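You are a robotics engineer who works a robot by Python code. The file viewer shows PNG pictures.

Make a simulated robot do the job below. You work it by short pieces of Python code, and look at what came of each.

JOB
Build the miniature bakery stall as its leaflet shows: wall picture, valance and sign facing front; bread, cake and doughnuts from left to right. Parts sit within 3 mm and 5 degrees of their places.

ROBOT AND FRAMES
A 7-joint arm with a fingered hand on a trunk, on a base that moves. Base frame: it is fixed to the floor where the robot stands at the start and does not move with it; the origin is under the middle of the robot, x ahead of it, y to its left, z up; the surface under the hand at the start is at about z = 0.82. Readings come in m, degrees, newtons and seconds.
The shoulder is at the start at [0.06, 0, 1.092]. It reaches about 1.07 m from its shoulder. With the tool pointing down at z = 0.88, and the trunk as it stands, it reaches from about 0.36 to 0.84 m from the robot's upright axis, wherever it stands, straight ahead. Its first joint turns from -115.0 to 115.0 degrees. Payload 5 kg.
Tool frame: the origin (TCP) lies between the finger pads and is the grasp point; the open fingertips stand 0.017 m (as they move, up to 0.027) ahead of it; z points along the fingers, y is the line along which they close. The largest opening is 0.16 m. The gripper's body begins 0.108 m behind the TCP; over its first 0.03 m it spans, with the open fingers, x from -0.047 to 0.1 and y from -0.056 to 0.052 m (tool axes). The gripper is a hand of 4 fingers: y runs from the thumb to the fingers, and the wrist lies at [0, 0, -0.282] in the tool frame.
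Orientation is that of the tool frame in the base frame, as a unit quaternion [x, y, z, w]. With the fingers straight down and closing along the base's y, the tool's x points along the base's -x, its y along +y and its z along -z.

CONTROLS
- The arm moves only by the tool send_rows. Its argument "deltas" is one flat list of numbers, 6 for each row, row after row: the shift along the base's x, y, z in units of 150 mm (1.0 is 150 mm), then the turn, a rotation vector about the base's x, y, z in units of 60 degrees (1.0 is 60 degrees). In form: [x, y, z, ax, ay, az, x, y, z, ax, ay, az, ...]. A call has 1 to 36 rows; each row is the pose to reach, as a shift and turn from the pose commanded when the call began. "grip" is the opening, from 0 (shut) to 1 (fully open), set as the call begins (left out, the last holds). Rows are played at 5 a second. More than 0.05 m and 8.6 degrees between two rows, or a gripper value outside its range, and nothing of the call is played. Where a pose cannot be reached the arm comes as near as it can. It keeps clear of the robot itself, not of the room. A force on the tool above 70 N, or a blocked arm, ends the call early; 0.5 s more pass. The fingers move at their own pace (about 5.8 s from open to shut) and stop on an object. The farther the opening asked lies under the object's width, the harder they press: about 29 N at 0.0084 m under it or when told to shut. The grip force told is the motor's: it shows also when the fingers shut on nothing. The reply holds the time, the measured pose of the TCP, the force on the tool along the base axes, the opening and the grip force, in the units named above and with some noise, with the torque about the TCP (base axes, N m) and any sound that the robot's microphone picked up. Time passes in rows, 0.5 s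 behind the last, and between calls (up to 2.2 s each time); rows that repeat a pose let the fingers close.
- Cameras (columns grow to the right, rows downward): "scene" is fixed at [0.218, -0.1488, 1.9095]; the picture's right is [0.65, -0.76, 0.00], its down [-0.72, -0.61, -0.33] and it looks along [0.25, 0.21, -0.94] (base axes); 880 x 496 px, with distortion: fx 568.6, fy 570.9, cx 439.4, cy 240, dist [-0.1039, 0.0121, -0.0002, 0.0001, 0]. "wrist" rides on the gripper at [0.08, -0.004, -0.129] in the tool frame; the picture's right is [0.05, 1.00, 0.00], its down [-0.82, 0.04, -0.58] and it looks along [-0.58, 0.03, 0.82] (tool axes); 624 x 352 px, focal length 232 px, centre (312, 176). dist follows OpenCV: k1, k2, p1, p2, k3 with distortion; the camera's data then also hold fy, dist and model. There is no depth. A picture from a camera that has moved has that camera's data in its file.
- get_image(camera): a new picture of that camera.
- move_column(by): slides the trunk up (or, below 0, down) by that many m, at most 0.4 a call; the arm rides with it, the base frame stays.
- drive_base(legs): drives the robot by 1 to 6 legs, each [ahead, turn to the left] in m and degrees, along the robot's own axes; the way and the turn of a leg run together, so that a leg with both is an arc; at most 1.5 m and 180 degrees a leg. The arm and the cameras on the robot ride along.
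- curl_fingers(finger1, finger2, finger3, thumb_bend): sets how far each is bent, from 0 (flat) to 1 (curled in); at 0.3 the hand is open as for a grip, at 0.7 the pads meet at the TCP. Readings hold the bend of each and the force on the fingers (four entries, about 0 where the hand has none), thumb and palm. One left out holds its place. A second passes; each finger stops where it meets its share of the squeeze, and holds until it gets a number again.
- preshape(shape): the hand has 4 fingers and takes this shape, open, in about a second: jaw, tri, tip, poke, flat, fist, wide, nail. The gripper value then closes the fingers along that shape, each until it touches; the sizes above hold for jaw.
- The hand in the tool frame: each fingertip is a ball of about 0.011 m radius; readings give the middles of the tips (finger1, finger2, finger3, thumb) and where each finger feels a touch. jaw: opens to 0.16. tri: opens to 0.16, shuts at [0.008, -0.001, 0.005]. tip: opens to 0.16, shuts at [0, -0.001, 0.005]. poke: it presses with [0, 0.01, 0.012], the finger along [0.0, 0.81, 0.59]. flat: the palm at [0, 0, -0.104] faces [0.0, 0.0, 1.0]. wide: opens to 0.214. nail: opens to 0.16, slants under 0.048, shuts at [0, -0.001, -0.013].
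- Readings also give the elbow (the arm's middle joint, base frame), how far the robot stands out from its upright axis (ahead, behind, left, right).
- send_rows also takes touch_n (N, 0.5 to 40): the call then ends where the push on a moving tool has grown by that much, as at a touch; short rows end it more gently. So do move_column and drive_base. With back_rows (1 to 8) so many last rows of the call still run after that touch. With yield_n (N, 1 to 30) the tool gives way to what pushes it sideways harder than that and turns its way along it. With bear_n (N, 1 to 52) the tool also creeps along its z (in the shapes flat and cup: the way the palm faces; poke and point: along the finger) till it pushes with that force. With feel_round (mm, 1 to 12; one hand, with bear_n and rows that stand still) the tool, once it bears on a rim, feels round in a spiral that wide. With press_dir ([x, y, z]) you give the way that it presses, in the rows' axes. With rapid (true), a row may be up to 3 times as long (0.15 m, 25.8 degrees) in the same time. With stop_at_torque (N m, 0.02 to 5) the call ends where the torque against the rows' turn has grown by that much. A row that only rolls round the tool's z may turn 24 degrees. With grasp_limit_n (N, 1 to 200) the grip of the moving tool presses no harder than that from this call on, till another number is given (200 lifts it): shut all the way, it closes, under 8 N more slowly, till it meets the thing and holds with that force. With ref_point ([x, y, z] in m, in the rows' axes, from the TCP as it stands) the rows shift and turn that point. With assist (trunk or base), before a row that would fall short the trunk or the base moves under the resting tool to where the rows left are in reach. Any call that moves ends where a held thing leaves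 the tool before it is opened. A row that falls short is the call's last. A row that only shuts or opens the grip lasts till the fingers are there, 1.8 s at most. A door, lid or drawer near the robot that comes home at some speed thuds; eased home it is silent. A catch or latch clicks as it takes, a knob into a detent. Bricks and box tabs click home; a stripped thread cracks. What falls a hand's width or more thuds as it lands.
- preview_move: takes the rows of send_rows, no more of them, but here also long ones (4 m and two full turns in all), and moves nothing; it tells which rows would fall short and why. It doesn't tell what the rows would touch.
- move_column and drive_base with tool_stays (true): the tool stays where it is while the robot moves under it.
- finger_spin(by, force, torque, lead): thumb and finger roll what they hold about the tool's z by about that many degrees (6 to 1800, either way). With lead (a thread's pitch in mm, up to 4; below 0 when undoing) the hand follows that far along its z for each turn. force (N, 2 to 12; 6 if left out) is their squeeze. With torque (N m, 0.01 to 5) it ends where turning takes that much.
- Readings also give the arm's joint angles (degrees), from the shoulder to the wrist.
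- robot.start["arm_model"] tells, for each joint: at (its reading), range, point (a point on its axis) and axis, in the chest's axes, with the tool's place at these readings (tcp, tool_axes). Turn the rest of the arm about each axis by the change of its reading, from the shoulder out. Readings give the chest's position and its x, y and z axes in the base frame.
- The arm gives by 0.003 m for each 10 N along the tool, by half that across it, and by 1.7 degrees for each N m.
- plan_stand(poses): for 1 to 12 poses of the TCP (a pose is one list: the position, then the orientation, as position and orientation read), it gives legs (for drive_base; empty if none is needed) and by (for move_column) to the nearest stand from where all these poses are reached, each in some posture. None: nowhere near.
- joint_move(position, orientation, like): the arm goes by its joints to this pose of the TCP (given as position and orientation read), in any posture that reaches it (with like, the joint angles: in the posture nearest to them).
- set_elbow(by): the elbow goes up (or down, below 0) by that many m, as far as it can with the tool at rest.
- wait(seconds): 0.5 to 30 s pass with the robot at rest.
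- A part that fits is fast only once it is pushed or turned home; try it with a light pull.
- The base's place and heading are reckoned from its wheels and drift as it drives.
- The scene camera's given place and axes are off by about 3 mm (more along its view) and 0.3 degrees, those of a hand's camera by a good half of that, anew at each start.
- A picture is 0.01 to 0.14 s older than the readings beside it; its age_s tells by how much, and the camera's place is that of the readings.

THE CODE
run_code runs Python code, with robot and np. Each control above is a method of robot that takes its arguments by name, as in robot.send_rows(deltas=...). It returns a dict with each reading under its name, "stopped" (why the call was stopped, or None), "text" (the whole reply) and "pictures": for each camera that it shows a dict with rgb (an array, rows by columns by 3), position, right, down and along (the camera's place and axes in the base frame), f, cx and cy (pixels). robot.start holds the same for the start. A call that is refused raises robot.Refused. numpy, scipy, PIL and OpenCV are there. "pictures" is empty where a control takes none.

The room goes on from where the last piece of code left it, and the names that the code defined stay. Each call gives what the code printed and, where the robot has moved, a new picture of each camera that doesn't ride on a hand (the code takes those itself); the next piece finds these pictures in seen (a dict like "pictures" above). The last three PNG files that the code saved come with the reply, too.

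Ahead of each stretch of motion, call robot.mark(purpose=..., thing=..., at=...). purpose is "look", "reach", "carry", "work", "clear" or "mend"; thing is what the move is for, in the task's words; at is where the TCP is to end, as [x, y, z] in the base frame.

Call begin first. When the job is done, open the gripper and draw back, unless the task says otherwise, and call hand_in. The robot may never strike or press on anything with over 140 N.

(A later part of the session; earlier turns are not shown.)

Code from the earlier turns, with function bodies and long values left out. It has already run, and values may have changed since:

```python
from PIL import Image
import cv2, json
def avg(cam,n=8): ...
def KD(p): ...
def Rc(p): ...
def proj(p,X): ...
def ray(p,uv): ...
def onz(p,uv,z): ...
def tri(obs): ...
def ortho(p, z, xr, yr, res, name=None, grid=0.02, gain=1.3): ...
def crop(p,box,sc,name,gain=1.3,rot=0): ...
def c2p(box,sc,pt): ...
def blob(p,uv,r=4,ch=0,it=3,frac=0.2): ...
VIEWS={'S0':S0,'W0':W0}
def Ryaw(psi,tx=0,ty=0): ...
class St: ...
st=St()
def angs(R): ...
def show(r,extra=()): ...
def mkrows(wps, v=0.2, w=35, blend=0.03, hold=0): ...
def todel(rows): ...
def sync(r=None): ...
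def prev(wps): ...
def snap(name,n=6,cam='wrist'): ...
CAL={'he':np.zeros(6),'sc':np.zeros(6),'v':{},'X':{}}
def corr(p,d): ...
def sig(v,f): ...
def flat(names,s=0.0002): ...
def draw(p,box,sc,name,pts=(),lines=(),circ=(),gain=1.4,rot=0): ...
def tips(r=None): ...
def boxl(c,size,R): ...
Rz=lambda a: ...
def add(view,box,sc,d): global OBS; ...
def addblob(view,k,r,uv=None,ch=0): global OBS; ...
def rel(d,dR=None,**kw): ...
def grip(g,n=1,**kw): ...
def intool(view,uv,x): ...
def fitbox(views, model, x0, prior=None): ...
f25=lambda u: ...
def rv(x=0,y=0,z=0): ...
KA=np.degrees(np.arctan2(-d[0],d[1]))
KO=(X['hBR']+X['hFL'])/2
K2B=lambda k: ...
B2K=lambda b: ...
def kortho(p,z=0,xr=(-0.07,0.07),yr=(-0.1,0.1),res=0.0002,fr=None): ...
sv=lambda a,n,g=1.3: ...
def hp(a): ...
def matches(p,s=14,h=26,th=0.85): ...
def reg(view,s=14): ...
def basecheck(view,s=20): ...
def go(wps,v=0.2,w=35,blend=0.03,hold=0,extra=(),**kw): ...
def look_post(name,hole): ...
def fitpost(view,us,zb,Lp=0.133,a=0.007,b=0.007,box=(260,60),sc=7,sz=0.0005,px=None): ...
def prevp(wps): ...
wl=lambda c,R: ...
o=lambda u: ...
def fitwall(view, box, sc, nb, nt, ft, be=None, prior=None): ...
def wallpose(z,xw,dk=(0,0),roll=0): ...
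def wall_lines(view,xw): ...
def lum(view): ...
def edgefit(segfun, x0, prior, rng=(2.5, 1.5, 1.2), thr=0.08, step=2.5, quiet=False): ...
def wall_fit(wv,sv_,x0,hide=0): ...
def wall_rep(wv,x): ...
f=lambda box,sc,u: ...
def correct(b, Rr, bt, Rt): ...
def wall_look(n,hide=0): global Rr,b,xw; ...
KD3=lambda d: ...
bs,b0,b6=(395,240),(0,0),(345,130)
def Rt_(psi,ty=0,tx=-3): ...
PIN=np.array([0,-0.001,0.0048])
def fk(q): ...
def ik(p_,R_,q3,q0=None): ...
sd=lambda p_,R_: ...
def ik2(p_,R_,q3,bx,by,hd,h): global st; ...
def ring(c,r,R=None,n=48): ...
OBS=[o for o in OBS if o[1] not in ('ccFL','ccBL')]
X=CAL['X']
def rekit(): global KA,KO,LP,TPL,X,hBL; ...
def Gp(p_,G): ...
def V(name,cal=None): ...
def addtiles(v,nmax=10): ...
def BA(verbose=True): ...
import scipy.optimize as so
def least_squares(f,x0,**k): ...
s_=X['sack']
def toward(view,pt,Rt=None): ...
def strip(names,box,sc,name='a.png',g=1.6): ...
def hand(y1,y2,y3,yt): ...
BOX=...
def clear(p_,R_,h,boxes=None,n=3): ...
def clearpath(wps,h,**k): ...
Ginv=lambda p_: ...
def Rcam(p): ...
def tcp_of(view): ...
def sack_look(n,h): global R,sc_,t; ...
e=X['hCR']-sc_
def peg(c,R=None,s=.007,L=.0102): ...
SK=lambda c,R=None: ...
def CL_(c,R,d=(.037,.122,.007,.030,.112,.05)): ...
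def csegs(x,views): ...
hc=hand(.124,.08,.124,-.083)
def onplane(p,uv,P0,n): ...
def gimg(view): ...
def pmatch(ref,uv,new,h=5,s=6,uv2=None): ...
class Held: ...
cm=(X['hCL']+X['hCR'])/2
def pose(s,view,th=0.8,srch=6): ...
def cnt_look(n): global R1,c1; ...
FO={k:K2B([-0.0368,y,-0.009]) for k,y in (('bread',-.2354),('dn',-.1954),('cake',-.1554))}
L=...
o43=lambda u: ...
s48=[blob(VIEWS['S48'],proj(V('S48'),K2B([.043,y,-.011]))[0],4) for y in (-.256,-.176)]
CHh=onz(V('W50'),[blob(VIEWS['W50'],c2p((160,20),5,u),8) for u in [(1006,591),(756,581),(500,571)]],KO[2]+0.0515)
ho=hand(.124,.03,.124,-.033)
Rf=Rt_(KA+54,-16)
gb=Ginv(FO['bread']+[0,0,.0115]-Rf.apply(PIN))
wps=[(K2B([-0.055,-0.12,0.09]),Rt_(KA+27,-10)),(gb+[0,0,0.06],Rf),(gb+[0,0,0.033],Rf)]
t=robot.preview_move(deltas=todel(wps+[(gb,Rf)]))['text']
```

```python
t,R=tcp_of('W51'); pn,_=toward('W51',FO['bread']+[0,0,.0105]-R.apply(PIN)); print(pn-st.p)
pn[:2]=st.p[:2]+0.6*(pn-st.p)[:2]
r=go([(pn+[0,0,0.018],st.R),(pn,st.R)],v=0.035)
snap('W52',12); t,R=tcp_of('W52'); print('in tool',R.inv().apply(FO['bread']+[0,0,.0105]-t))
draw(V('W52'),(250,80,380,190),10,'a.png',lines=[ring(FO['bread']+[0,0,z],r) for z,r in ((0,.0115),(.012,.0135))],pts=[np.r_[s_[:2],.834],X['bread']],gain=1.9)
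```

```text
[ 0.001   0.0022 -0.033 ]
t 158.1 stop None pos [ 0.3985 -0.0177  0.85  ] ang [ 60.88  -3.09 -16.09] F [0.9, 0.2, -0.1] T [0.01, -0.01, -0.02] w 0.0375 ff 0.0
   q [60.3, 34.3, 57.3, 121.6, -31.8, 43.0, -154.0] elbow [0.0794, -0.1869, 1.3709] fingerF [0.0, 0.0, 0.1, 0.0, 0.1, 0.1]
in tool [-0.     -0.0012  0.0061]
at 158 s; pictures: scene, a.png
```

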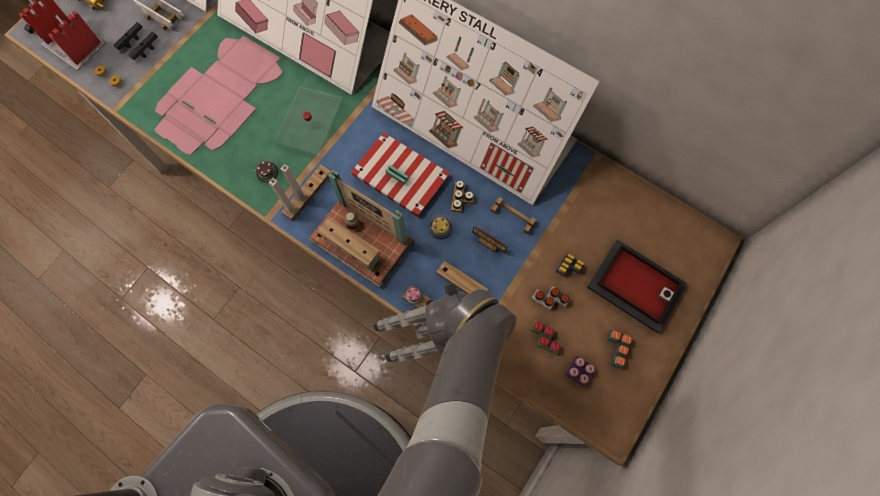

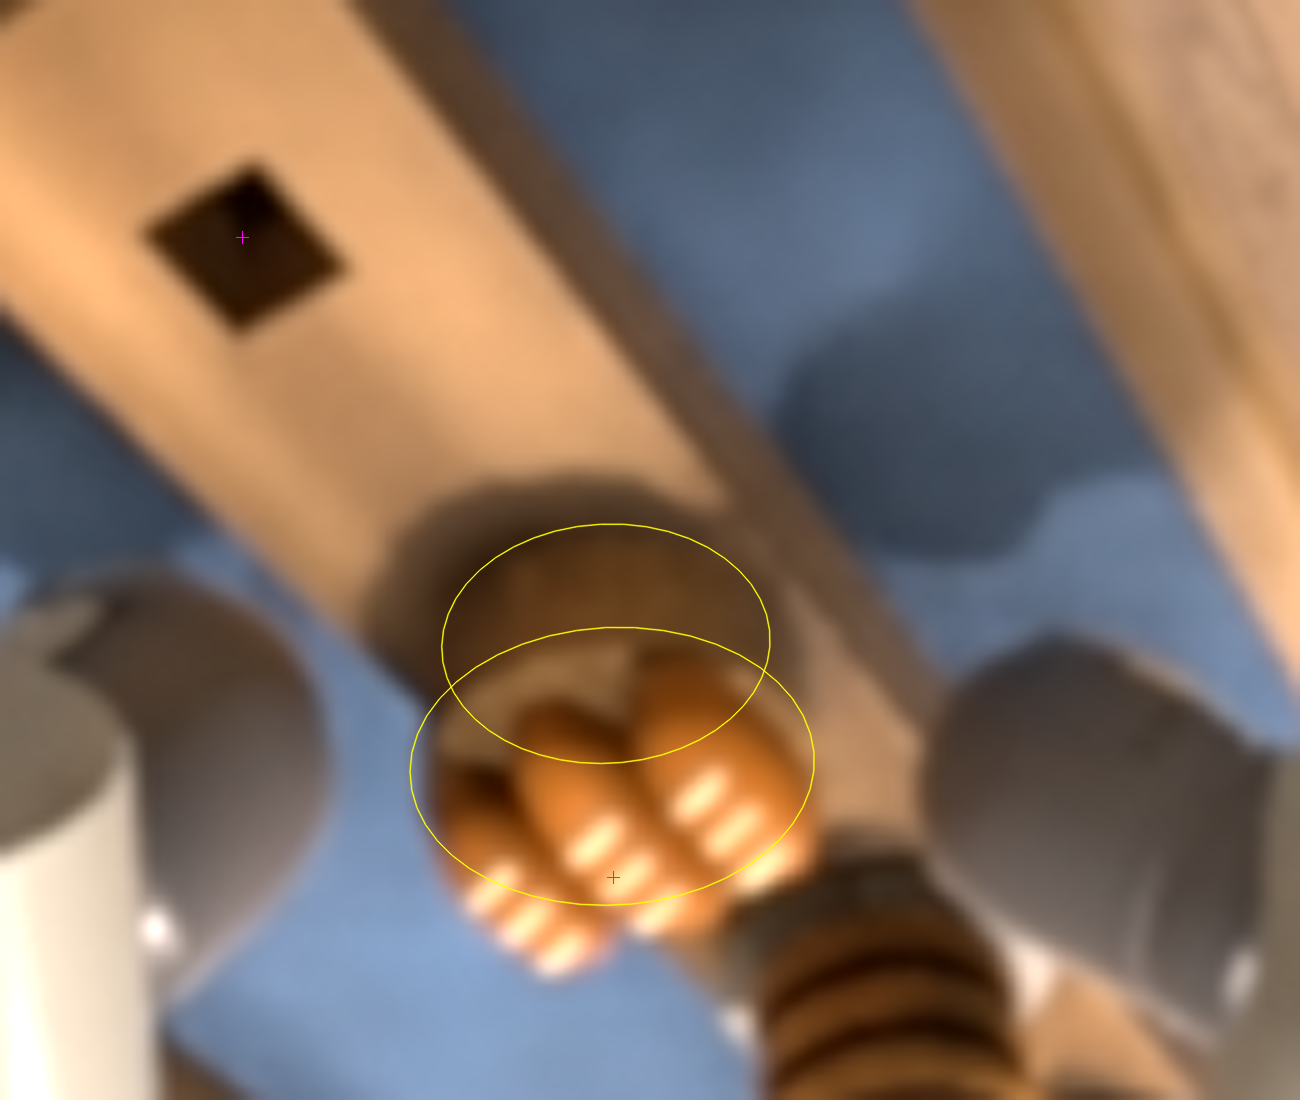

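```python
def regpts(view,items,tiles=False):
    # items: (X, radius): dark holes
    CAL['v'].pop(view,None); p=V(view); X3=[a for a,_ in items]; uv=[blob(VIEWS[view],proj(p,a)[0],r_,it=5) for a,r_ in items]
    if tiles:
        m=matches(p)
        if len(m): X3+=list(K2B(m[:,0])); uv+=list(proj(p,K2B(m[:,1])))
    X3=np.array(X3); uv=np.array(uv); sg=np.r_[[0.1]*len(items),[0.3]*(len(X3)-len(items))][:,None]
    f=lambda x:np.r_[((proj(V(view,{'he':CAL['he'],'v':{view:x}}),X3)-uv)/sg).ravel(),x/np.r_[[.0005]*3,[.0015]*3]]
    s=so.least_squares(f,np.zeros(6),loss='soft_l1',x_scale=1e-3); CAL['v'][view]=s.x
    print('regpts',view,len(X3),'off px',np.round(uv-proj(p,X3),1)[:len(items)].tolist(),'corr',np.round(s.x*1e3,1),'res',np.round(s.fun[:2*len(items)]*.1,1))
HS=np.r_[onz(V('S32'),[o for o in OBS if o[:2]==('S32','hole_sack')][0][2],0.834)[0]]; print(B2K(HS))
HS=K2B([-0.0368,-0.2754,0]); HS[2]=0.834
r=rel([0,0,-0.0015],v=0.01)
snap('W53',12); regpts('W53',[(HS,13)])
r=grip(0,1,grasp_limit_n=7); print(r.get('touch')); snap('W54',8); regpts('W54',[(HS,13)])
robot.mark(purpose='carry',thing='bread',at=[float(v) for v in CHh[0]+[0,0,0.015]])
if r['finger_force']>3:
    r=go([(st.p+[0,0,0.012],st.R),(st.p+[0,0,0.045],st.R)],v=[0.02,0.06],extra=['fingertips','touch'])
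snap('W55',10)
strip(['W53','W54','W55'],(275,115,355,195),6.5,g=1.9); crop(VIEWS['W55'],(240,50,400,200),7,'b.png',1.7)
```

```text
[-0.0364 -0.2749 -0.0105]
t 158.9 stop None pos [ 0.3984 -0.0179  0.8472] ang [ 60.72  -3.11 -16.08] F [-0.3, 0.2, -0.4] T [0.02, -0.01, -0.01] w 0.0375 ff 0.0
   q [60.1, 34.4, 57.1, 121.7, -31.9, 42.7, -153.8] elbow [0.0832, -0.1887, 1.3708] fingerF [0.1, 0.0, 0.0, 0.0, 0.0, 0.0]
regpts W53 1 off px [[-1.1, -0.3]] corr [ 0.6  0.1  0.1 -0.2  0.5  0.1] res [0. 0.]
t 160.2 stop None pos [ 0.398  -0.0177  0.8487] ang [ 60.79  -2.9  -15.96] F [0.0, 0.4, 1.7] T [0.01, -0.03, 0.01] w 0.0267 ff 7.2
   q [60.2, 34.3, 57.2, 121.7, -31.9, 42.8, -153.9] elbow [0.0834, -0.1875, 1.3709] fingerF [0.1, 5.5, 0.0, 0.1, 5.7, 0.0]
   fingertips [[0.03, 0.1148, -0.0077], [0.0002, 0.0206, 0.0052], [-0.0299, 0.1158, -0.0074], [0.0004, -0.0236, 0.0028]]
[None, [-0.0011, 0.0141, 0.0076], None, [0.0011, -0.0152, 0.0058]]
regpts W54 1 off px [[0.7, 1.3]] corr [-0.3 -0.6 -0.2  0.6 -0.4 -0. ] res [-0. -0.]
t 162.2 stop None pos [ 0.3974 -0.0184  0.8927] ang [ 60.8   -3.   -16.02] F [0.4, 0.3, 0.0] T [-0.02, 0.01, 0.02] w 0.0242 ff 3.5
   q [65.0, 30.4, 62.9, 120.3, -29.2, 49.2, -157.9] elbow [0.0565, -0.1752, 1.3877] fingerF [0.0, 2.4, 0.0, 0.0, 2.4, 0.0]
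   fingertips [[0.0304, 0.109, -0.0036], [-0.0004, 0.0227, 0.0069], [-0.0302, 0.1089, -0.0031], [-0.0005, -0.024, 0.0042]]
   touch [None, [-0.0014, 0.0132, 0.0064], None, [0.0004, -0.0131, 0.0051]]
at 162 s; pictures: scene, a.png, b.png
```

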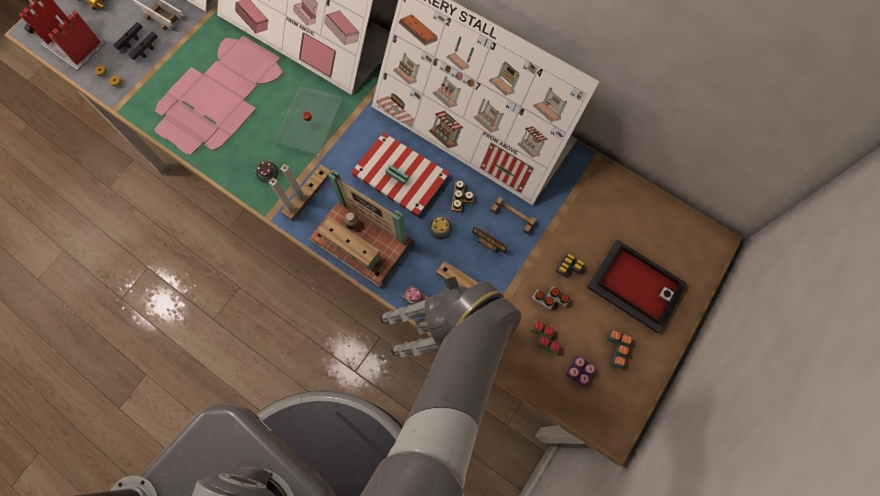

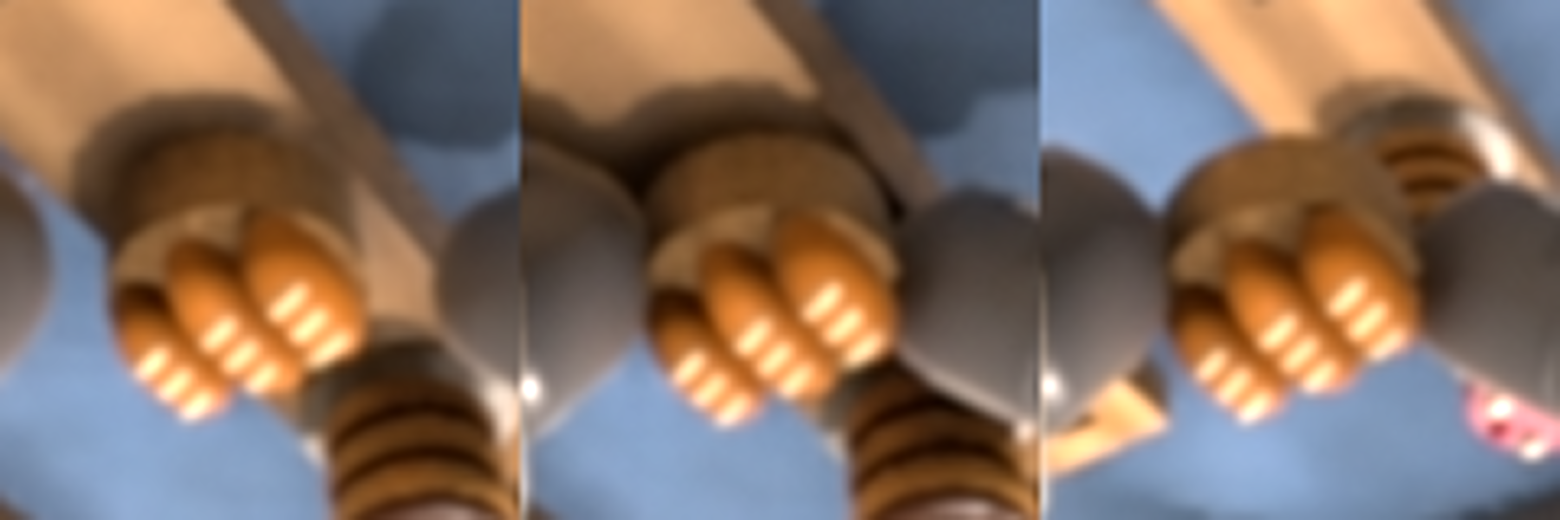

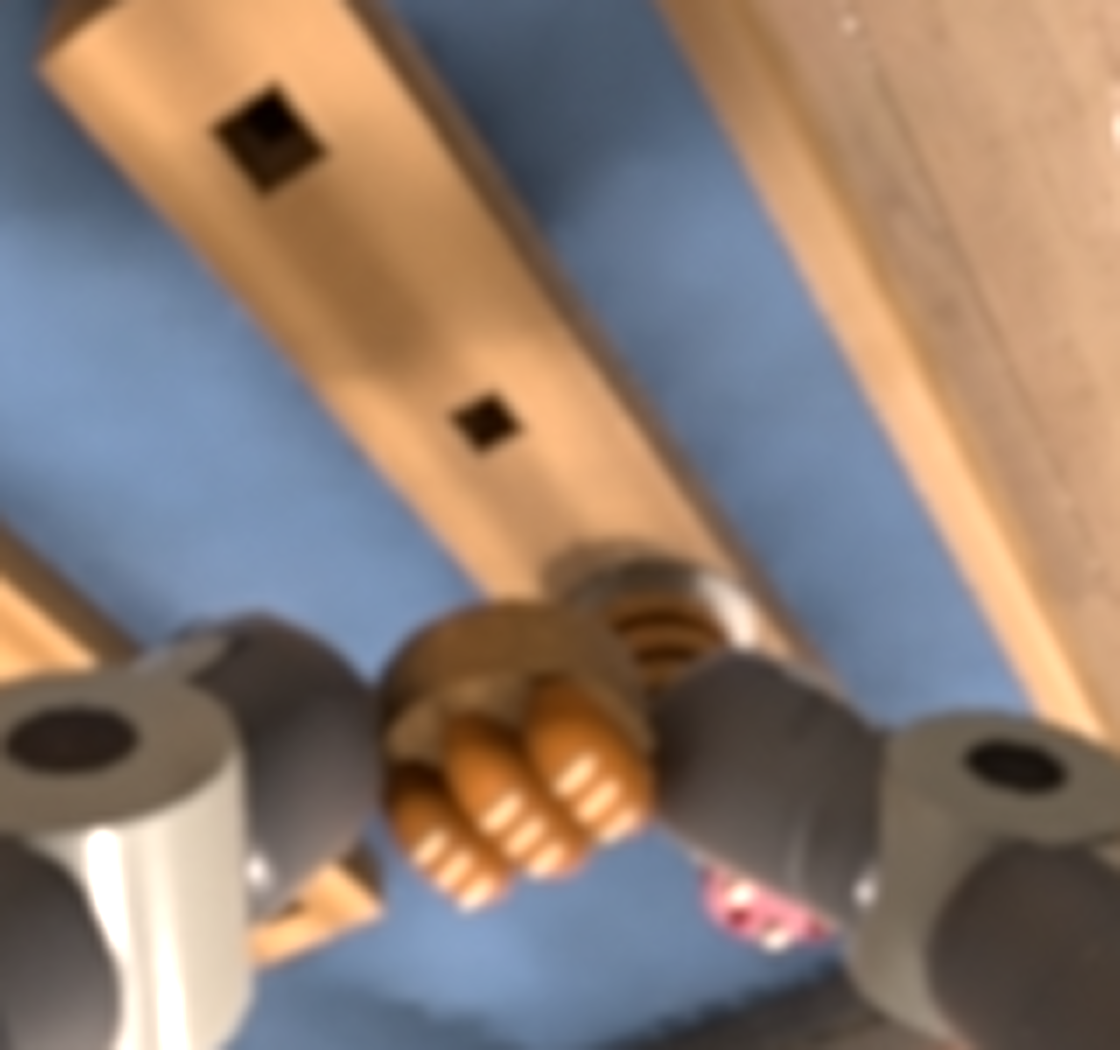

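```python
p=V('W53'); ob=lambda u:c2p((275,115),6.5,u)
fp=np.r_[onz(p,[ob(u) for u in [(175,382),(241,355),(309,324)]],0.8545),onz(p,[ob(u) for u in [(140,292),(190,250),(255,222)]],0.847)]
HF=Held('W53',FO['bread'],Rz(KA),fp,h=[4,5,4,3,3,3],sp=(.0007,.002,.0007,.03,.04,.08))
regpts('W55',[(HS,10),(FO['bread'],8)]); c1,R1=HF.pose('W55',0.7)
def food_wps(h,back=0.016):
    pn,Rn=correct(c1,R1,h+[0,0,0.0115],Rz(KA))
    return [(np.r_[K2B([-0.03-back,-0.11,0])[:2],pn[2]+0.018],Rn),(pn+KD3([-back*.4,-0.008,0.016]),Rn),(pn+[0,0,0.008],Rn),(pn,Rn)]
del BOX['bread']; wps=food_wps(CHh[0]); print(angs(wps[0][1]),clearpath(wps,hand(.109,.022,.109,-.0245)))
r=go(wps,v=[0.09,0.09,0.03,0.02],extra=['touch'])
def food_look(n,h,holes):
    global c1,R1,e
    v='W%d'%n; snap(v,14); regpts(v,holes,tiles=True); c1,R1=HF.pose(v,0.7); tip=c1+R1.apply([0,0,-.007]); e=h-tip
    print('peg tip - hole mm',np.round((B2K(tip)-B2K(h))*1e3,1),'rot',np.round((R1*Rz(-KA)).as_rotvec(degrees=True),1))
    draw(V(v),(250,80,380,200),9,'a.png',lines=[ring(c1,.0125,R1),boxl(tip,[.005,.005,0],R1)[0]],pts=CHh,gain=1.7)
food_look(56,CHh[0],[(CHh[1],10),(CHh[2],12)])
```

```text
regpts W55 2 off px [[0.8, 2.0], [0.5, 1.7]] corr [-0.4 -0.9 -0.5  1.4 -0.  -0.7] res [-0.1  0.   0.1 -0. ]
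track 6 / 6 slip mm [-0.1  1.5 -0.1] deg [ 1.5 -2.3  0.5] rms 0.15
[ 61.6815  -4.283  -13.9992] [(5.7, ('wall', 'th')), (8.0, ('counter', 'th')), (10.2, ('pBR', 'th')), (17.1, ('sack', 'th'))]
t 166.8 stop None pos [0.3779 0.2578 0.921 ] ang [ 61.57  -4.58 -14.1 ] F [-0.2, 0.2, -0.5] T [0.0, 0.02, 0.0] w 0.0242 ff 3.4
   q [26.1, 27.3, 59.7, 115.5, -30.9, 48.1, -122.1] elbow [0.1252, -0.0576, 1.3973] fingerF [0.1, 2.5, 0.0, 0.0, 2.4, 0.1]
   touch [None, [-0.0012, 0.0132, 0.0057], None, [0.0, -0.0127, 0.0041]]
regpts W56 3 off px [[0.1, -1.1], [-1.1, -0.7]] corr [ 0.2  0.2  0.3 -1.  -1.1  3.5] res [-0.6  0.4  0.2 -0.1]
track 5 / 6 slip mm [0.2 1.7 0.1] deg [ 0.2 -0.7 -0.8] rms 0.26
peg tip - hole mm [1.1 2.1 4.7] rot [-0.4  1.4  1.3]
at 167 s; pictures: scene, a.png
```

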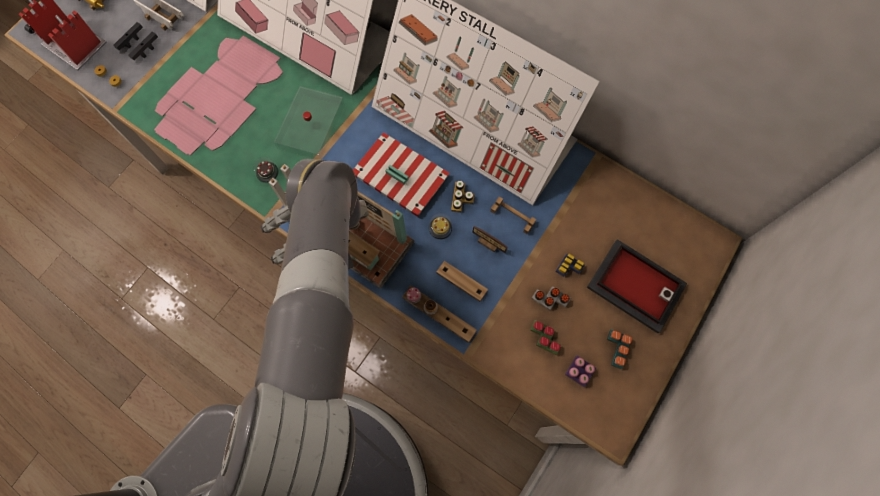

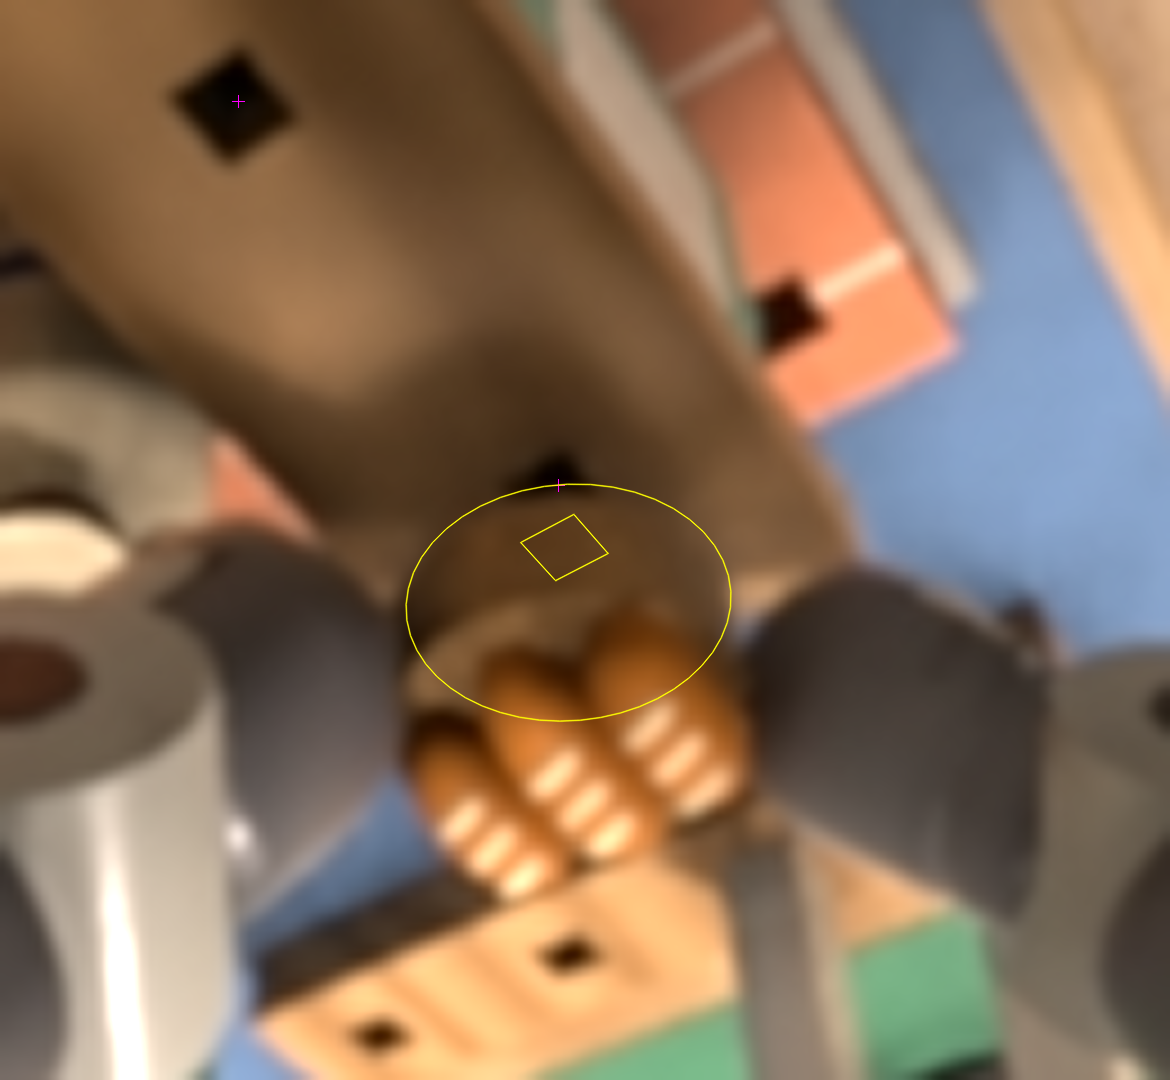

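```python
HF.sp=np.array((.0007,.002,.0007,.015,.02,.04))
print(proj(V('W56'),CHh))
regpts('W56',[(CHh[1],10)]); c1,R1=HF.pose('W56',0.7); tip=c1+R1.apply([0,0,-.007]); print((B2K(tip)-B2K(CHh[0]))*1e3)
def top_ortho(v,h,name,extra=None):
    k=B2K(h); a=kortho(V(v),z=k[2],xr=(k[0]-.022,k[0]+.022),yr=(-.062,.062),res=.0001); a=np.clip(255*(np.clip(a,0,255)/150)**.7,0,255).astype(np.uint8).copy()
    for hh_ in CHh:
        q=B2K(hh_); u=(0.062-q[1])/.0001; v_=(k[0]+.022-q[0])/.0001; cv2.rectangle(a,(int(u-32),int(v_-32)),(int(u+32),int(v_+32)),(255,255,0),1)
    Image.fromarray(a).save(name)
top_ortho('W56',CHh[0],'a.png')
```

```text
[[311.5311 133.4846]
 [276.0123  90.8002]
 [223.5065  27.8707]]
regpts W56 1 off px [[0.1, -1.1]] corr [-0.1  0.5  0.1 -0.5 -0.1 -0.1] res [-0.  0.]
track 5 / 6 slip mm [0.2 1.7 0.1] deg [ 0.1 -0.4 -1. ] rms 0.26
[1.2328 1.8874 4.9295]
at 167 s; pictures: a.png
```

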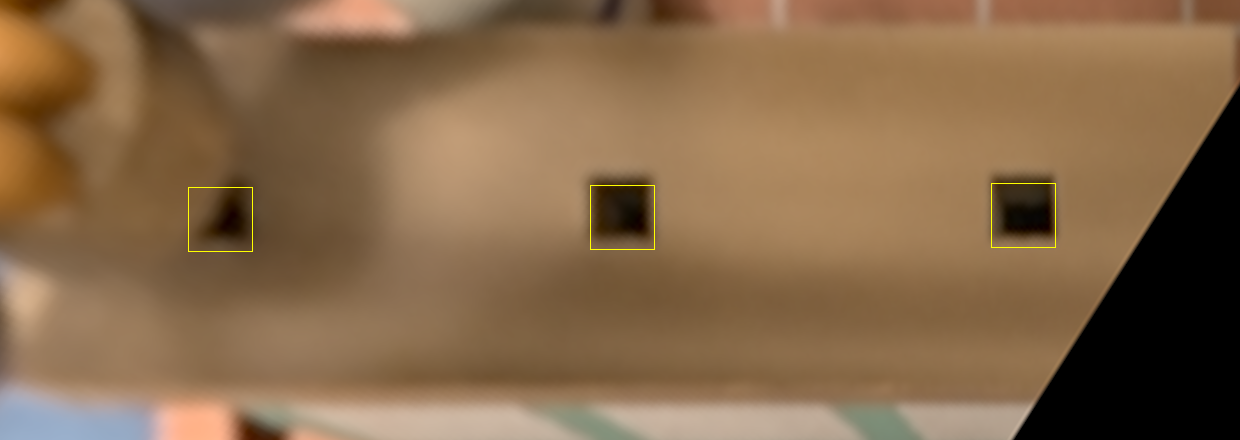

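```python
def sqhole(p,Xh,size):
    k=B2K(Xh); w=size/2+0.003; res=.0001
    for it in range(2):
        a=np.log(np.clip(kortho(p,z=k[2],xr=(k[0]-w,k[0]+w),yr=(k[1]-w,k[1]+w),res=res),0,255)@[.299,.587,.114]+25); n=len(a)//2; m=int(size*.25/res); d=[]
        for prof in (a[:,n-m:n+m].mean(1),a[n-m:n+m].mean(0)):
            g=np.gradient(prof); i=np.arange(len(g)); lo=np.clip(-g-.5*(-g).max(),0,None); hi=np.clip(g-.5*g.max(),0,None)
            d.append(w-((lo@i)/lo.sum()+(hi@i)/hi.sum())/2*res)
        k=k+[d[0],d[1],0]
    return K2B(k)
def regpts(view,items,tiles=False):
    CAL['v'].pop(view,None); p=V(view); X3=[a for a,_ in items]; uv=[proj(p,sqhole(p,a,r_))[0] for a,r_ in items]
    if tiles:
        m=matches(p)
        if len(m): X3+=list(K2B(m[:,0])); uv+=list(proj(p,K2B(m[:,1])))
    X3=np.array(X3); uv=np.array(uv); sg=np.r_[[0.1]*len(items),[0.3]*(len(X3)-len(items))][:,None]
    f=lambda x:np.r_[((proj(V(view,{'he':CAL['he'],'v':{view:x}}),X3)-uv)/sg).ravel(),x/np.r_[[.0005]*3,[.0015]*3]]
    s=so.least_squares(f,np.zeros(6),loss='soft_l1',x_scale=1e-3); CAL['v'][view]=s.x
    print('regpts',view,len(X3),'off px',np.round(uv-proj(p,X3),1)[:len(items)].tolist(),'corr',np.round(s.x*1e3,1),'res',np.round(s.fun[:2*len(items)]*.1,1))
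regpts('W50',[(X['hFL'],.0085),(X['hFR'],.0085)])
a1=np.array([sqhole(V('W50'),h,.0064) for h in CHh]); a2=np.array([sqhole(V('S51'),h,.0064) for h in CHh]); print(B2K(a1)*1e3,B2K(a2)*1e3,sep='\n')
k=B2K((a1+a2)/2); k[:,1]=k[:,1].mean()+np.array([.04,0,-.04]); k[:,0]=np.polyval(np.polyfit(k[:,1],k[:,0],1),k[:,1]); CHh=K2B(k)
regpts('W55',[(HS,.0085)]); print('bread hole',B2K(sqhole(V('W55'),FO['bread'],.0064))*1e3)
snap('S56',10,'scene'); print('scene',B2K(sqhole(V('S56'),FO['bread'],.0064))*1e3,B2K(sqhole(V('S56'),HS,.0085))*1e3)
regpts('W53',[(HS,.0085)]); p=V('W53')
fp=np.r_[onz(p,[ob(u) for u in [(175,382),(241,355),(309,324)]],0.8545),onz(p,[ob(u) for u in [(140,292),(190,250),(255,222)]],0.847)]
HF=Held('W53',FO['bread'],Rz(KA),fp,h=[4,5,4,3,3,3],sp=(.0007,.002,.0007,.015,.02,.04))
regpts('W56',[(CHh[1],.0064),(CHh[2],.0064)]); c1,R1=HF.pose('W56',0.7); tip=c1+R1.apply([0,0,-.007]); print((B2K(tip)-B2K(CHh[0]))*1e3,(R1*Rz(-KA)).as_rotvec(degrees=True))
top_ortho('W56',CHh[0],'a.png')
```

```text
regpts W50 2 off px [[1.2, -0.0], [1.6, 0.4]] corr [-0.7 -0.  -0.4  0.2 -2.7  1.3] res [ 0.  0. -0. -0.]
[[-29.9421  39.7128  51.5   ]
 [-29.9272  -0.6754  51.5   ]
 [-29.9324 -40.878   51.5   ]]
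[[-30.2397  39.8687  51.5   ]
 [-30.1868  -0.1808  51.5   ]
 [-30.0549 -40.296   51.5   ]]
regpts W55 1 off px [[0.8, 1.7]] corr [-0.4 -0.9 -0.3  0.9 -0.5 -0.1] res [-0. -0.]
bread hole [ -36.7058 -235.2915  -10.4632]
scene [ -36.3916 -235.0662  -10.4632] [ -36.741  -275.1504  -10.4632]
regpts W53 1 off px [[-1.1, -0.0]] corr [ 0.6 -0.   0.1 -0.   0.5  0.1] res [ 0. -0.]
regpts W56 2 off px [[-0.8, 0.4], [-1.4, 0.3]] corr [ 0.4 -0.4  0.5 -0.1 -0.1  1.1] res [-0.1  0.   0.1 -0. ]
track 5 / 6 slip mm [0.2 1.7 0.1] deg [ 0.1 -0.4 -1. ] rms 0.26
[0.4728 2.3424 4.0966] [-0.7401  1.5519  1.6365]
at 167 s; pictures: a.png
```

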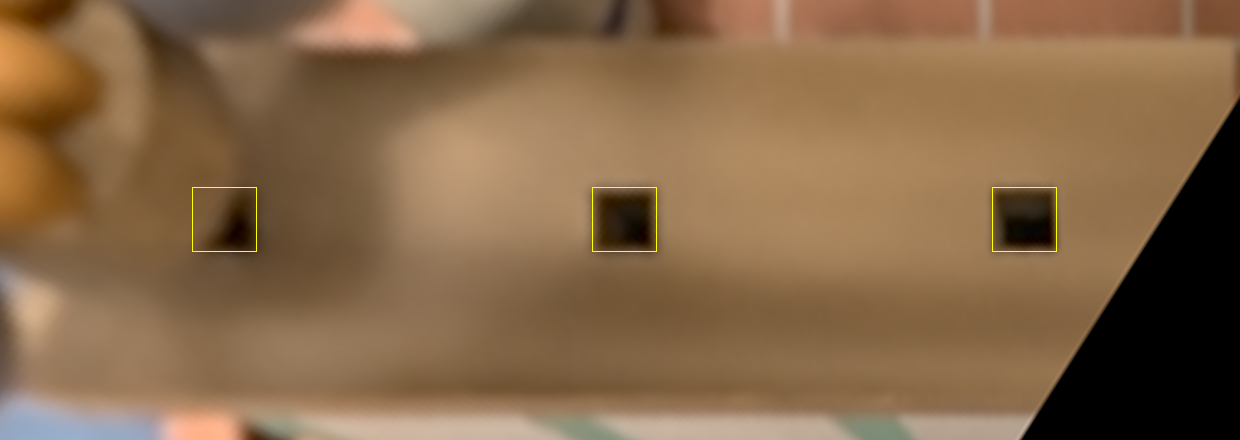

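```python
import inspect
print(st.p, angs(st.R))
```

```text
[0.3779 0.2583 0.9217] [ 61.6815  -4.283  -13.9992]
at 167 s; pictures: none, as the robot has not moved
```

```python
q=st.p+KD3([-0.0005,-0.0023,-0.002]); z0=st.p[2]
r=go([(q,st.R),(q-[0,0,0.0105],st.R)],v=[0.006,0.01],touch_n=2,extra=['fingertips'])
print('went down',z0-st.p[2])
food_look(57,CHh[0],[(CHh[1],.0064),(CHh[2],.0064)])
```

```text
t 169.2 stop stopped in row 9: the force on the tool changed by as much as was asked; the commanded pose now lies on the row's line, as far along as the tool got pos [0.3769 0.2552 0.9129] ang [ 61.49  -4.43 -14.13] F [-0.4, -0.2, -0.2] T [-0.01, 0.01, -0.05] w 0.0249 ff 4.2
   q [25.8, 27.8, 58.9, 116.1, -31.4, 46.8, -121.5] elbow [0.1344, -0.0566, 1.397] fingerF [0.0, 3.3, 0.0, 0.0, 4.3, 0.0]
   fingertips [[0.0293, 0.1053, -0.0005], [-0.0004, 0.0227, 0.0069], [-0.0297, 0.1063, -0.0007], [0.0002, -0.0247, 0.0023]]
went down 0.00881061362919422
regpts W57 3 off px [[-3.7, -2.1], [-5.3, -3.5]] corr [ 1.9  0.5  1.6 -1.8  0.2  0.4] res [ 0. -0.  0.  0.]
track 5 / 6 slip mm [ 0.2  1.9 -0.2] deg [ 0.2 -0.7 -0.9] rms 0.33
peg tip - hole mm [-0.4  0.1 -4.3] rot [-0.6  1.3  1.6]
at 169 s; pictures: scene, a.png
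```

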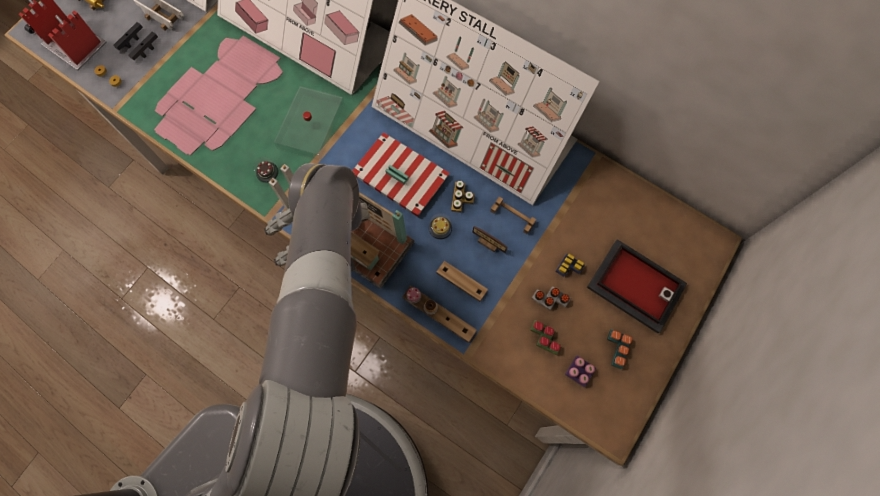

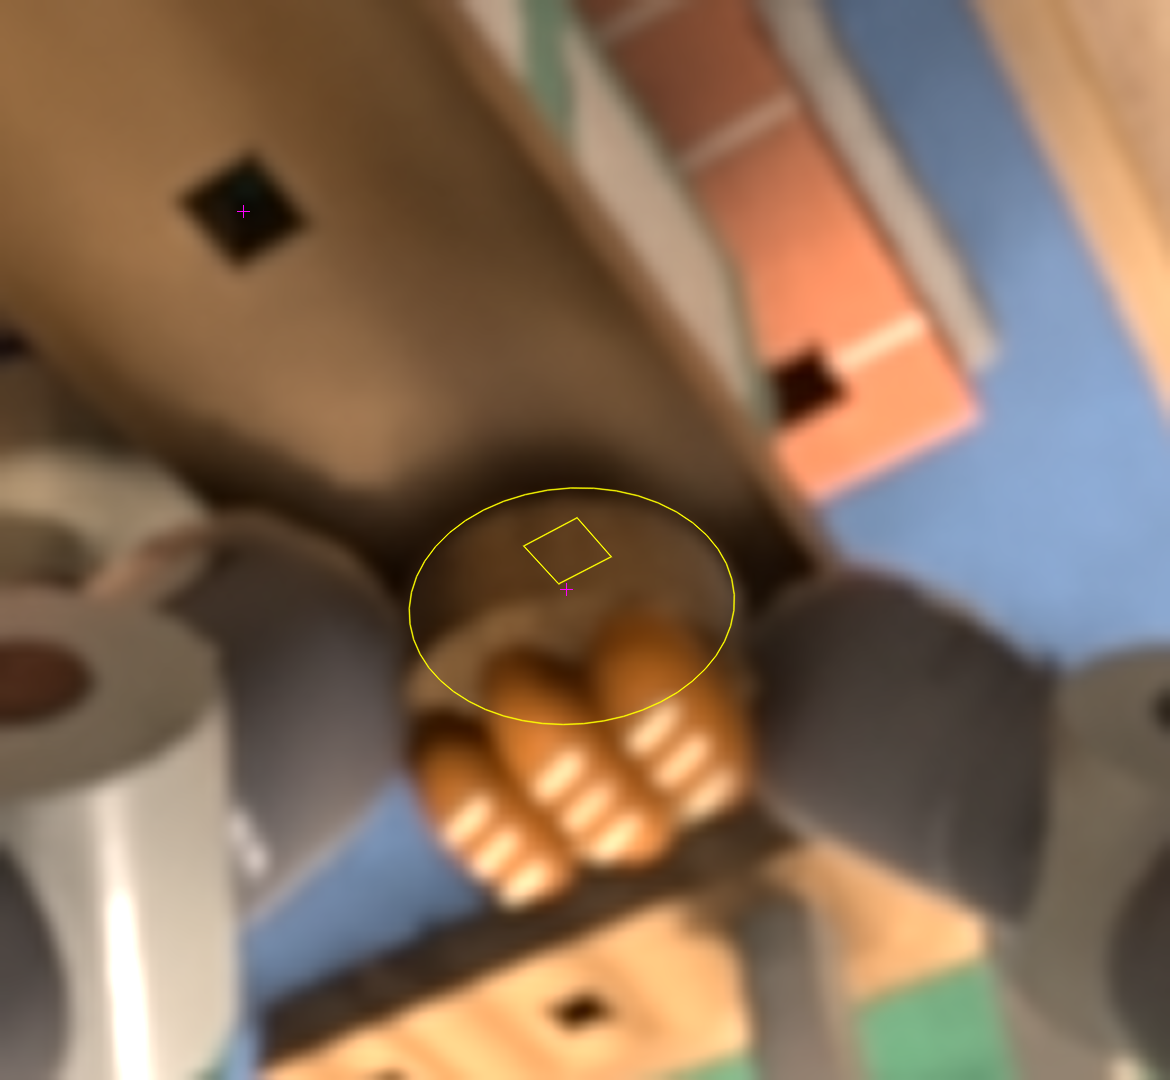

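```python
t,R=tcp_of('W57'); print(t,B2K(t))
for f in st.last['fingertips']: print(np.round(B2K(t+R.apply(f))*1e3,1))
print(B2K(c1)); print(st.last['text'])
```

```text
[0.3784 0.2543 0.9118] [-0.0298  0.0381  0.0673]
[-133.    74.2   68.6]
[-47.7  52.9  62.5]
[-100.6  121.3   83.3]
[-9.4 24.6 63.2]
[-0.0303  0.0398  0.0542]
t: 169.2
position: [0.3769, 0.2552, 0.9129]
orientation: [-0.503, 0.855, 0.096, 0.086]
force: [-0.4, -0.2, -0.2]
wrist_torque: [-0.01, 0.01, -0.05]
gripper_width: 0.0249
finger_force: 4.2
shape: tip
bend: [0.17, 0.64, 0.18, 0.64]
finger forces: [0.0, 3.3, 0.0, 0.0, 4.3, 0.0]
fingertips: [[0.0293, 0.1053, -0.0005], [-0.0004, 0.0227, 0.0069], [-0.0297, 0.1063, -0.0007], [0.0002, -0.0247, 0.0023]]
touch: [-, [-0.001, 0.0136, 0.0055], -, [0.0011, -0.0158, 0.0075]]
joint angles: [25.8, 27.8, 58.9, 116.1, -31.4, 46.8, -121.5]
elbow: [0.1344, -0.0566, 1.397]
joints allow a turn about the tool's z of: [330.0, -70.0]
trunk travel left (down, up): [-0.672, 0.318]
robot x, y, heading: [-0.1221, 0.0011, -0.0]
stands out: [0.575, 0.302, 0.347, 0.345]
chest position: [-0.1234, 0.0003, 1.0628]
chest axes: [[1.0, 0.0008, 0.0], [-0.0008, 1.0, -0.0001], [0.0, 0.0001, 1.0]]
stopped in row 9: the force on the tool changed by as much as was asked; the commanded pose now lies on the row's line, as far along as the tool got
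at 169 s; pictures: none, as the robot has not moved
```

```python
robot.mark(purpose='clear',thing='bread',at=(st.p+[0,0,0.03]).tolist())
r=go([(st.p+[0,0,0.003],st.R)],v=0.004,grip=0.038/0.16,extra=['fingertips'])
food_look(58,CHh[0],[(CHh[1],.0064),(CHh[2],.0064)])
draw(V('W58'),(250,80,380,200),9,'a.png',lines=[ring(CHh[0],.0125,Rz(KA))],pts=CHh,gain=1.7)
```

```text
t 171.3 stop None pos [0.3777 0.2565 0.9147] ang [ 61.49  -4.43 -14.13] F [-0.1, 0.6, -0.8] T [-0.02, 0.02, 0.0] w 0.0373 ff 0.1
   q [26.0, 27.7, 59.2, 115.9, -31.2, 47.2, -121.7] elbow [0.128, -0.0557, 1.3961] fingerF [0.1, 0.0, 0.1, 0.0, 0.1, 0.0]
   fingertips [[0.0303, 0.1248, -0.0153], [-0.0004, 0.0291, 0.0052], [-0.0306, 0.1249, -0.0155], [-0.0006, -0.0318, 0.0047]]
regpts W58 3 off px [[0.3, -1.2], [-0.2, -2.4]] corr [-0.3  0.2  1.3 -0.7 -0.3 -0.6] res [ 0.  -0.1 -0.   0.1]
track 1 / 6 slip mm [-0.1 -3.5 -0. ] deg [-0.   0.  -0.3] rms 0.0
peg tip - hole mm [ 4.1 -2.3 -2. ] rot [-1.   2.1  1.1]
at 171 s; pictures: scene, a.png
```

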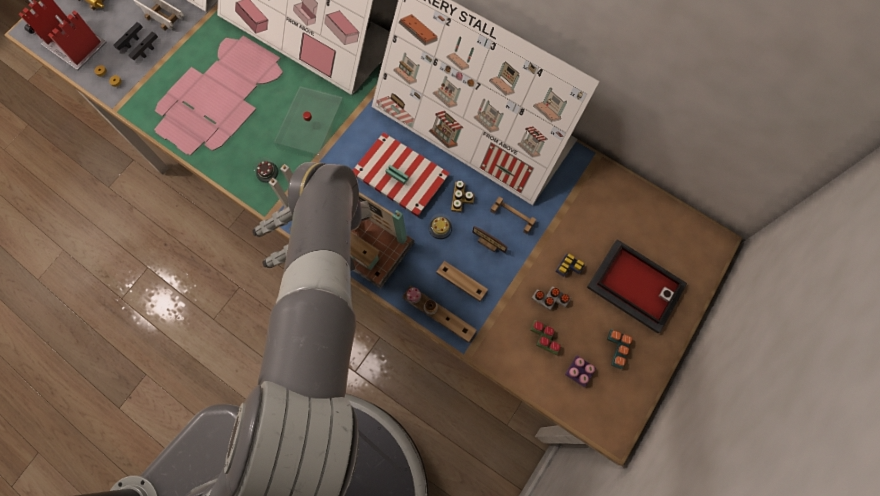

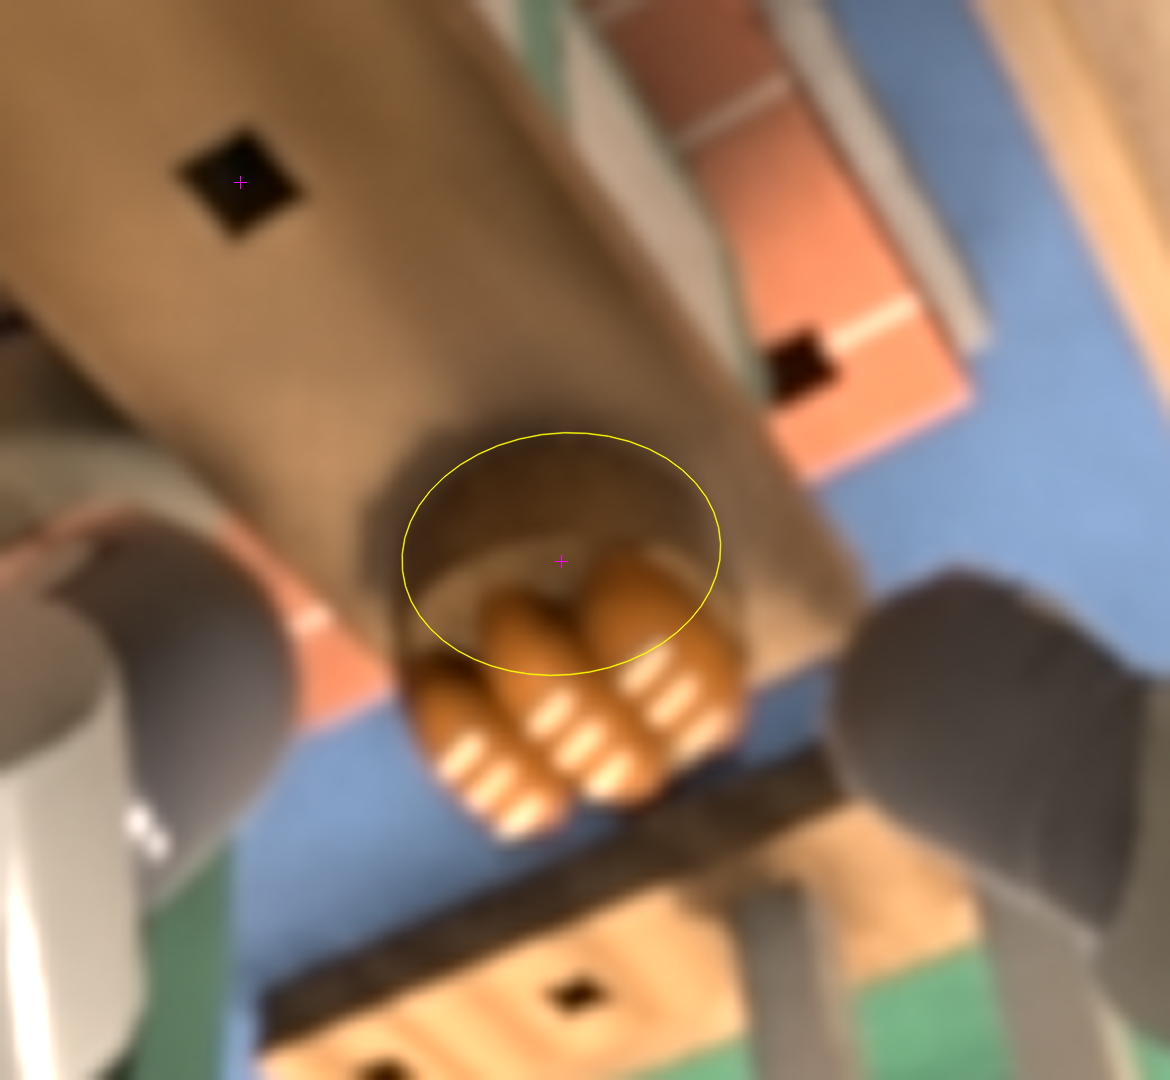

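```python
def seated(H,view,c,R,srch=6):
    Po=H.R.inv().apply(H.P-H.c); p=V(view); uvp=proj(p,c+R.apply(Po))
    A=V(H.ref)['rgb'].astype(np.float32); B=p['rgb'].astype(np.float32); out=[]
    hs_=H.h if hasattr(H.h,'__len__') else [H.h]*len(H.uv)
    for u,w,h_ in zip(H.uv,uvp,hs_):
        k=4
        T=cv2.resize(cv2.getRectSubPix(A,(2*h_+1,2*h_+1),tuple(map(float,u))),None,fx=k,fy=k,interpolation=cv2.INTER_CUBIC)
        S=cv2.resize(cv2.getRectSubPix(B,(2*(h_+srch)+1,)*2,tuple(map(float,w))),None,fx=k,fy=k,interpolation=cv2.INTER_CUBIC)
        m=cv2.matchTemplate(S,T,cv2.TM_CCOEFF_NORMED); _,mx,_,l=cv2.minMaxLoc(m)
        out.append((l[0]/k-srch,l[1]/k-srch,round(mx,2)))
    return out
print(HF.ref,seated(HF,'W58',CHh[0],Rz(KA)))
p=V('W58'); print('px per mm up',proj(p,CHh[0]+[0,0,.016])-proj(p,CHh[0]+[0,0,.015]))
for v in ['W50','W51','W52','W53','W54','W55']:
    if v in VIEWS: print(v,VIEWS[v]['tcp'],np.round(proj(V(v),[FO['cake'],FO['dn']])).tolist())
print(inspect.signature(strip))
```

```text
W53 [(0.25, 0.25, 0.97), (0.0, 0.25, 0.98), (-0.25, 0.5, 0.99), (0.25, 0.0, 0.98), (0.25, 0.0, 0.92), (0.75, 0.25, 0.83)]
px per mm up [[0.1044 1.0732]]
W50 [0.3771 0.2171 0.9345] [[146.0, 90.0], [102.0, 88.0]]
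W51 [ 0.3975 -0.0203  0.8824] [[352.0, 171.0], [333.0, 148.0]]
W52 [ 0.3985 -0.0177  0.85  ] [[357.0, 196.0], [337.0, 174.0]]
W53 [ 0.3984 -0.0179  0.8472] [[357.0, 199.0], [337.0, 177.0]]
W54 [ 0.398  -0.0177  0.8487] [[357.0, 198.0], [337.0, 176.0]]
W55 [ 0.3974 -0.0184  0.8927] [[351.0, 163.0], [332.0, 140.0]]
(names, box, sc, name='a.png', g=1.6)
at 171 s; pictures: none, as the robot has not moved
```

```python
BOX['bread']=((-0.03,0.04,0.0515+0.0095),(0.026,0.026,0.019))
ck,dn=FO['cake'],FO['dn']
draw(V('W51'),(310,125,380,200),14,'a.png',lines=[ring(ck,.014,Rz(KA)),ring(ck+[0,0,.016],.0125,Rz(KA))],pts=[ck,dn],gain=1.7)
draw(V('W50'),(80,65,170,115),12,'b.png',pts=[ck,dn],gain=1.7)
draw(V('W53'),(310,150,385,225),14,'c.png',pts=[ck,dn],gain=1.7)
print(VIEWS['W52']['cmd'][0],VIEWS['W53']['cmd'][0],tcp_of('W53')[0],FO)
```

```text
[ 0.3981 -0.0171  0.8501] [ 0.3981 -0.0171  0.8486] [ 0.3984 -0.0196  0.8474] {'bread': array([ 0.3999, -0.0185,  0.834 ]), 'dn': array([0.3957, 0.0213, 0.834 ]), 'cake': array([0.3915, 0.0611, 0.834 ])}
at 171 s; pictures: a.png, b.png, c.png
```

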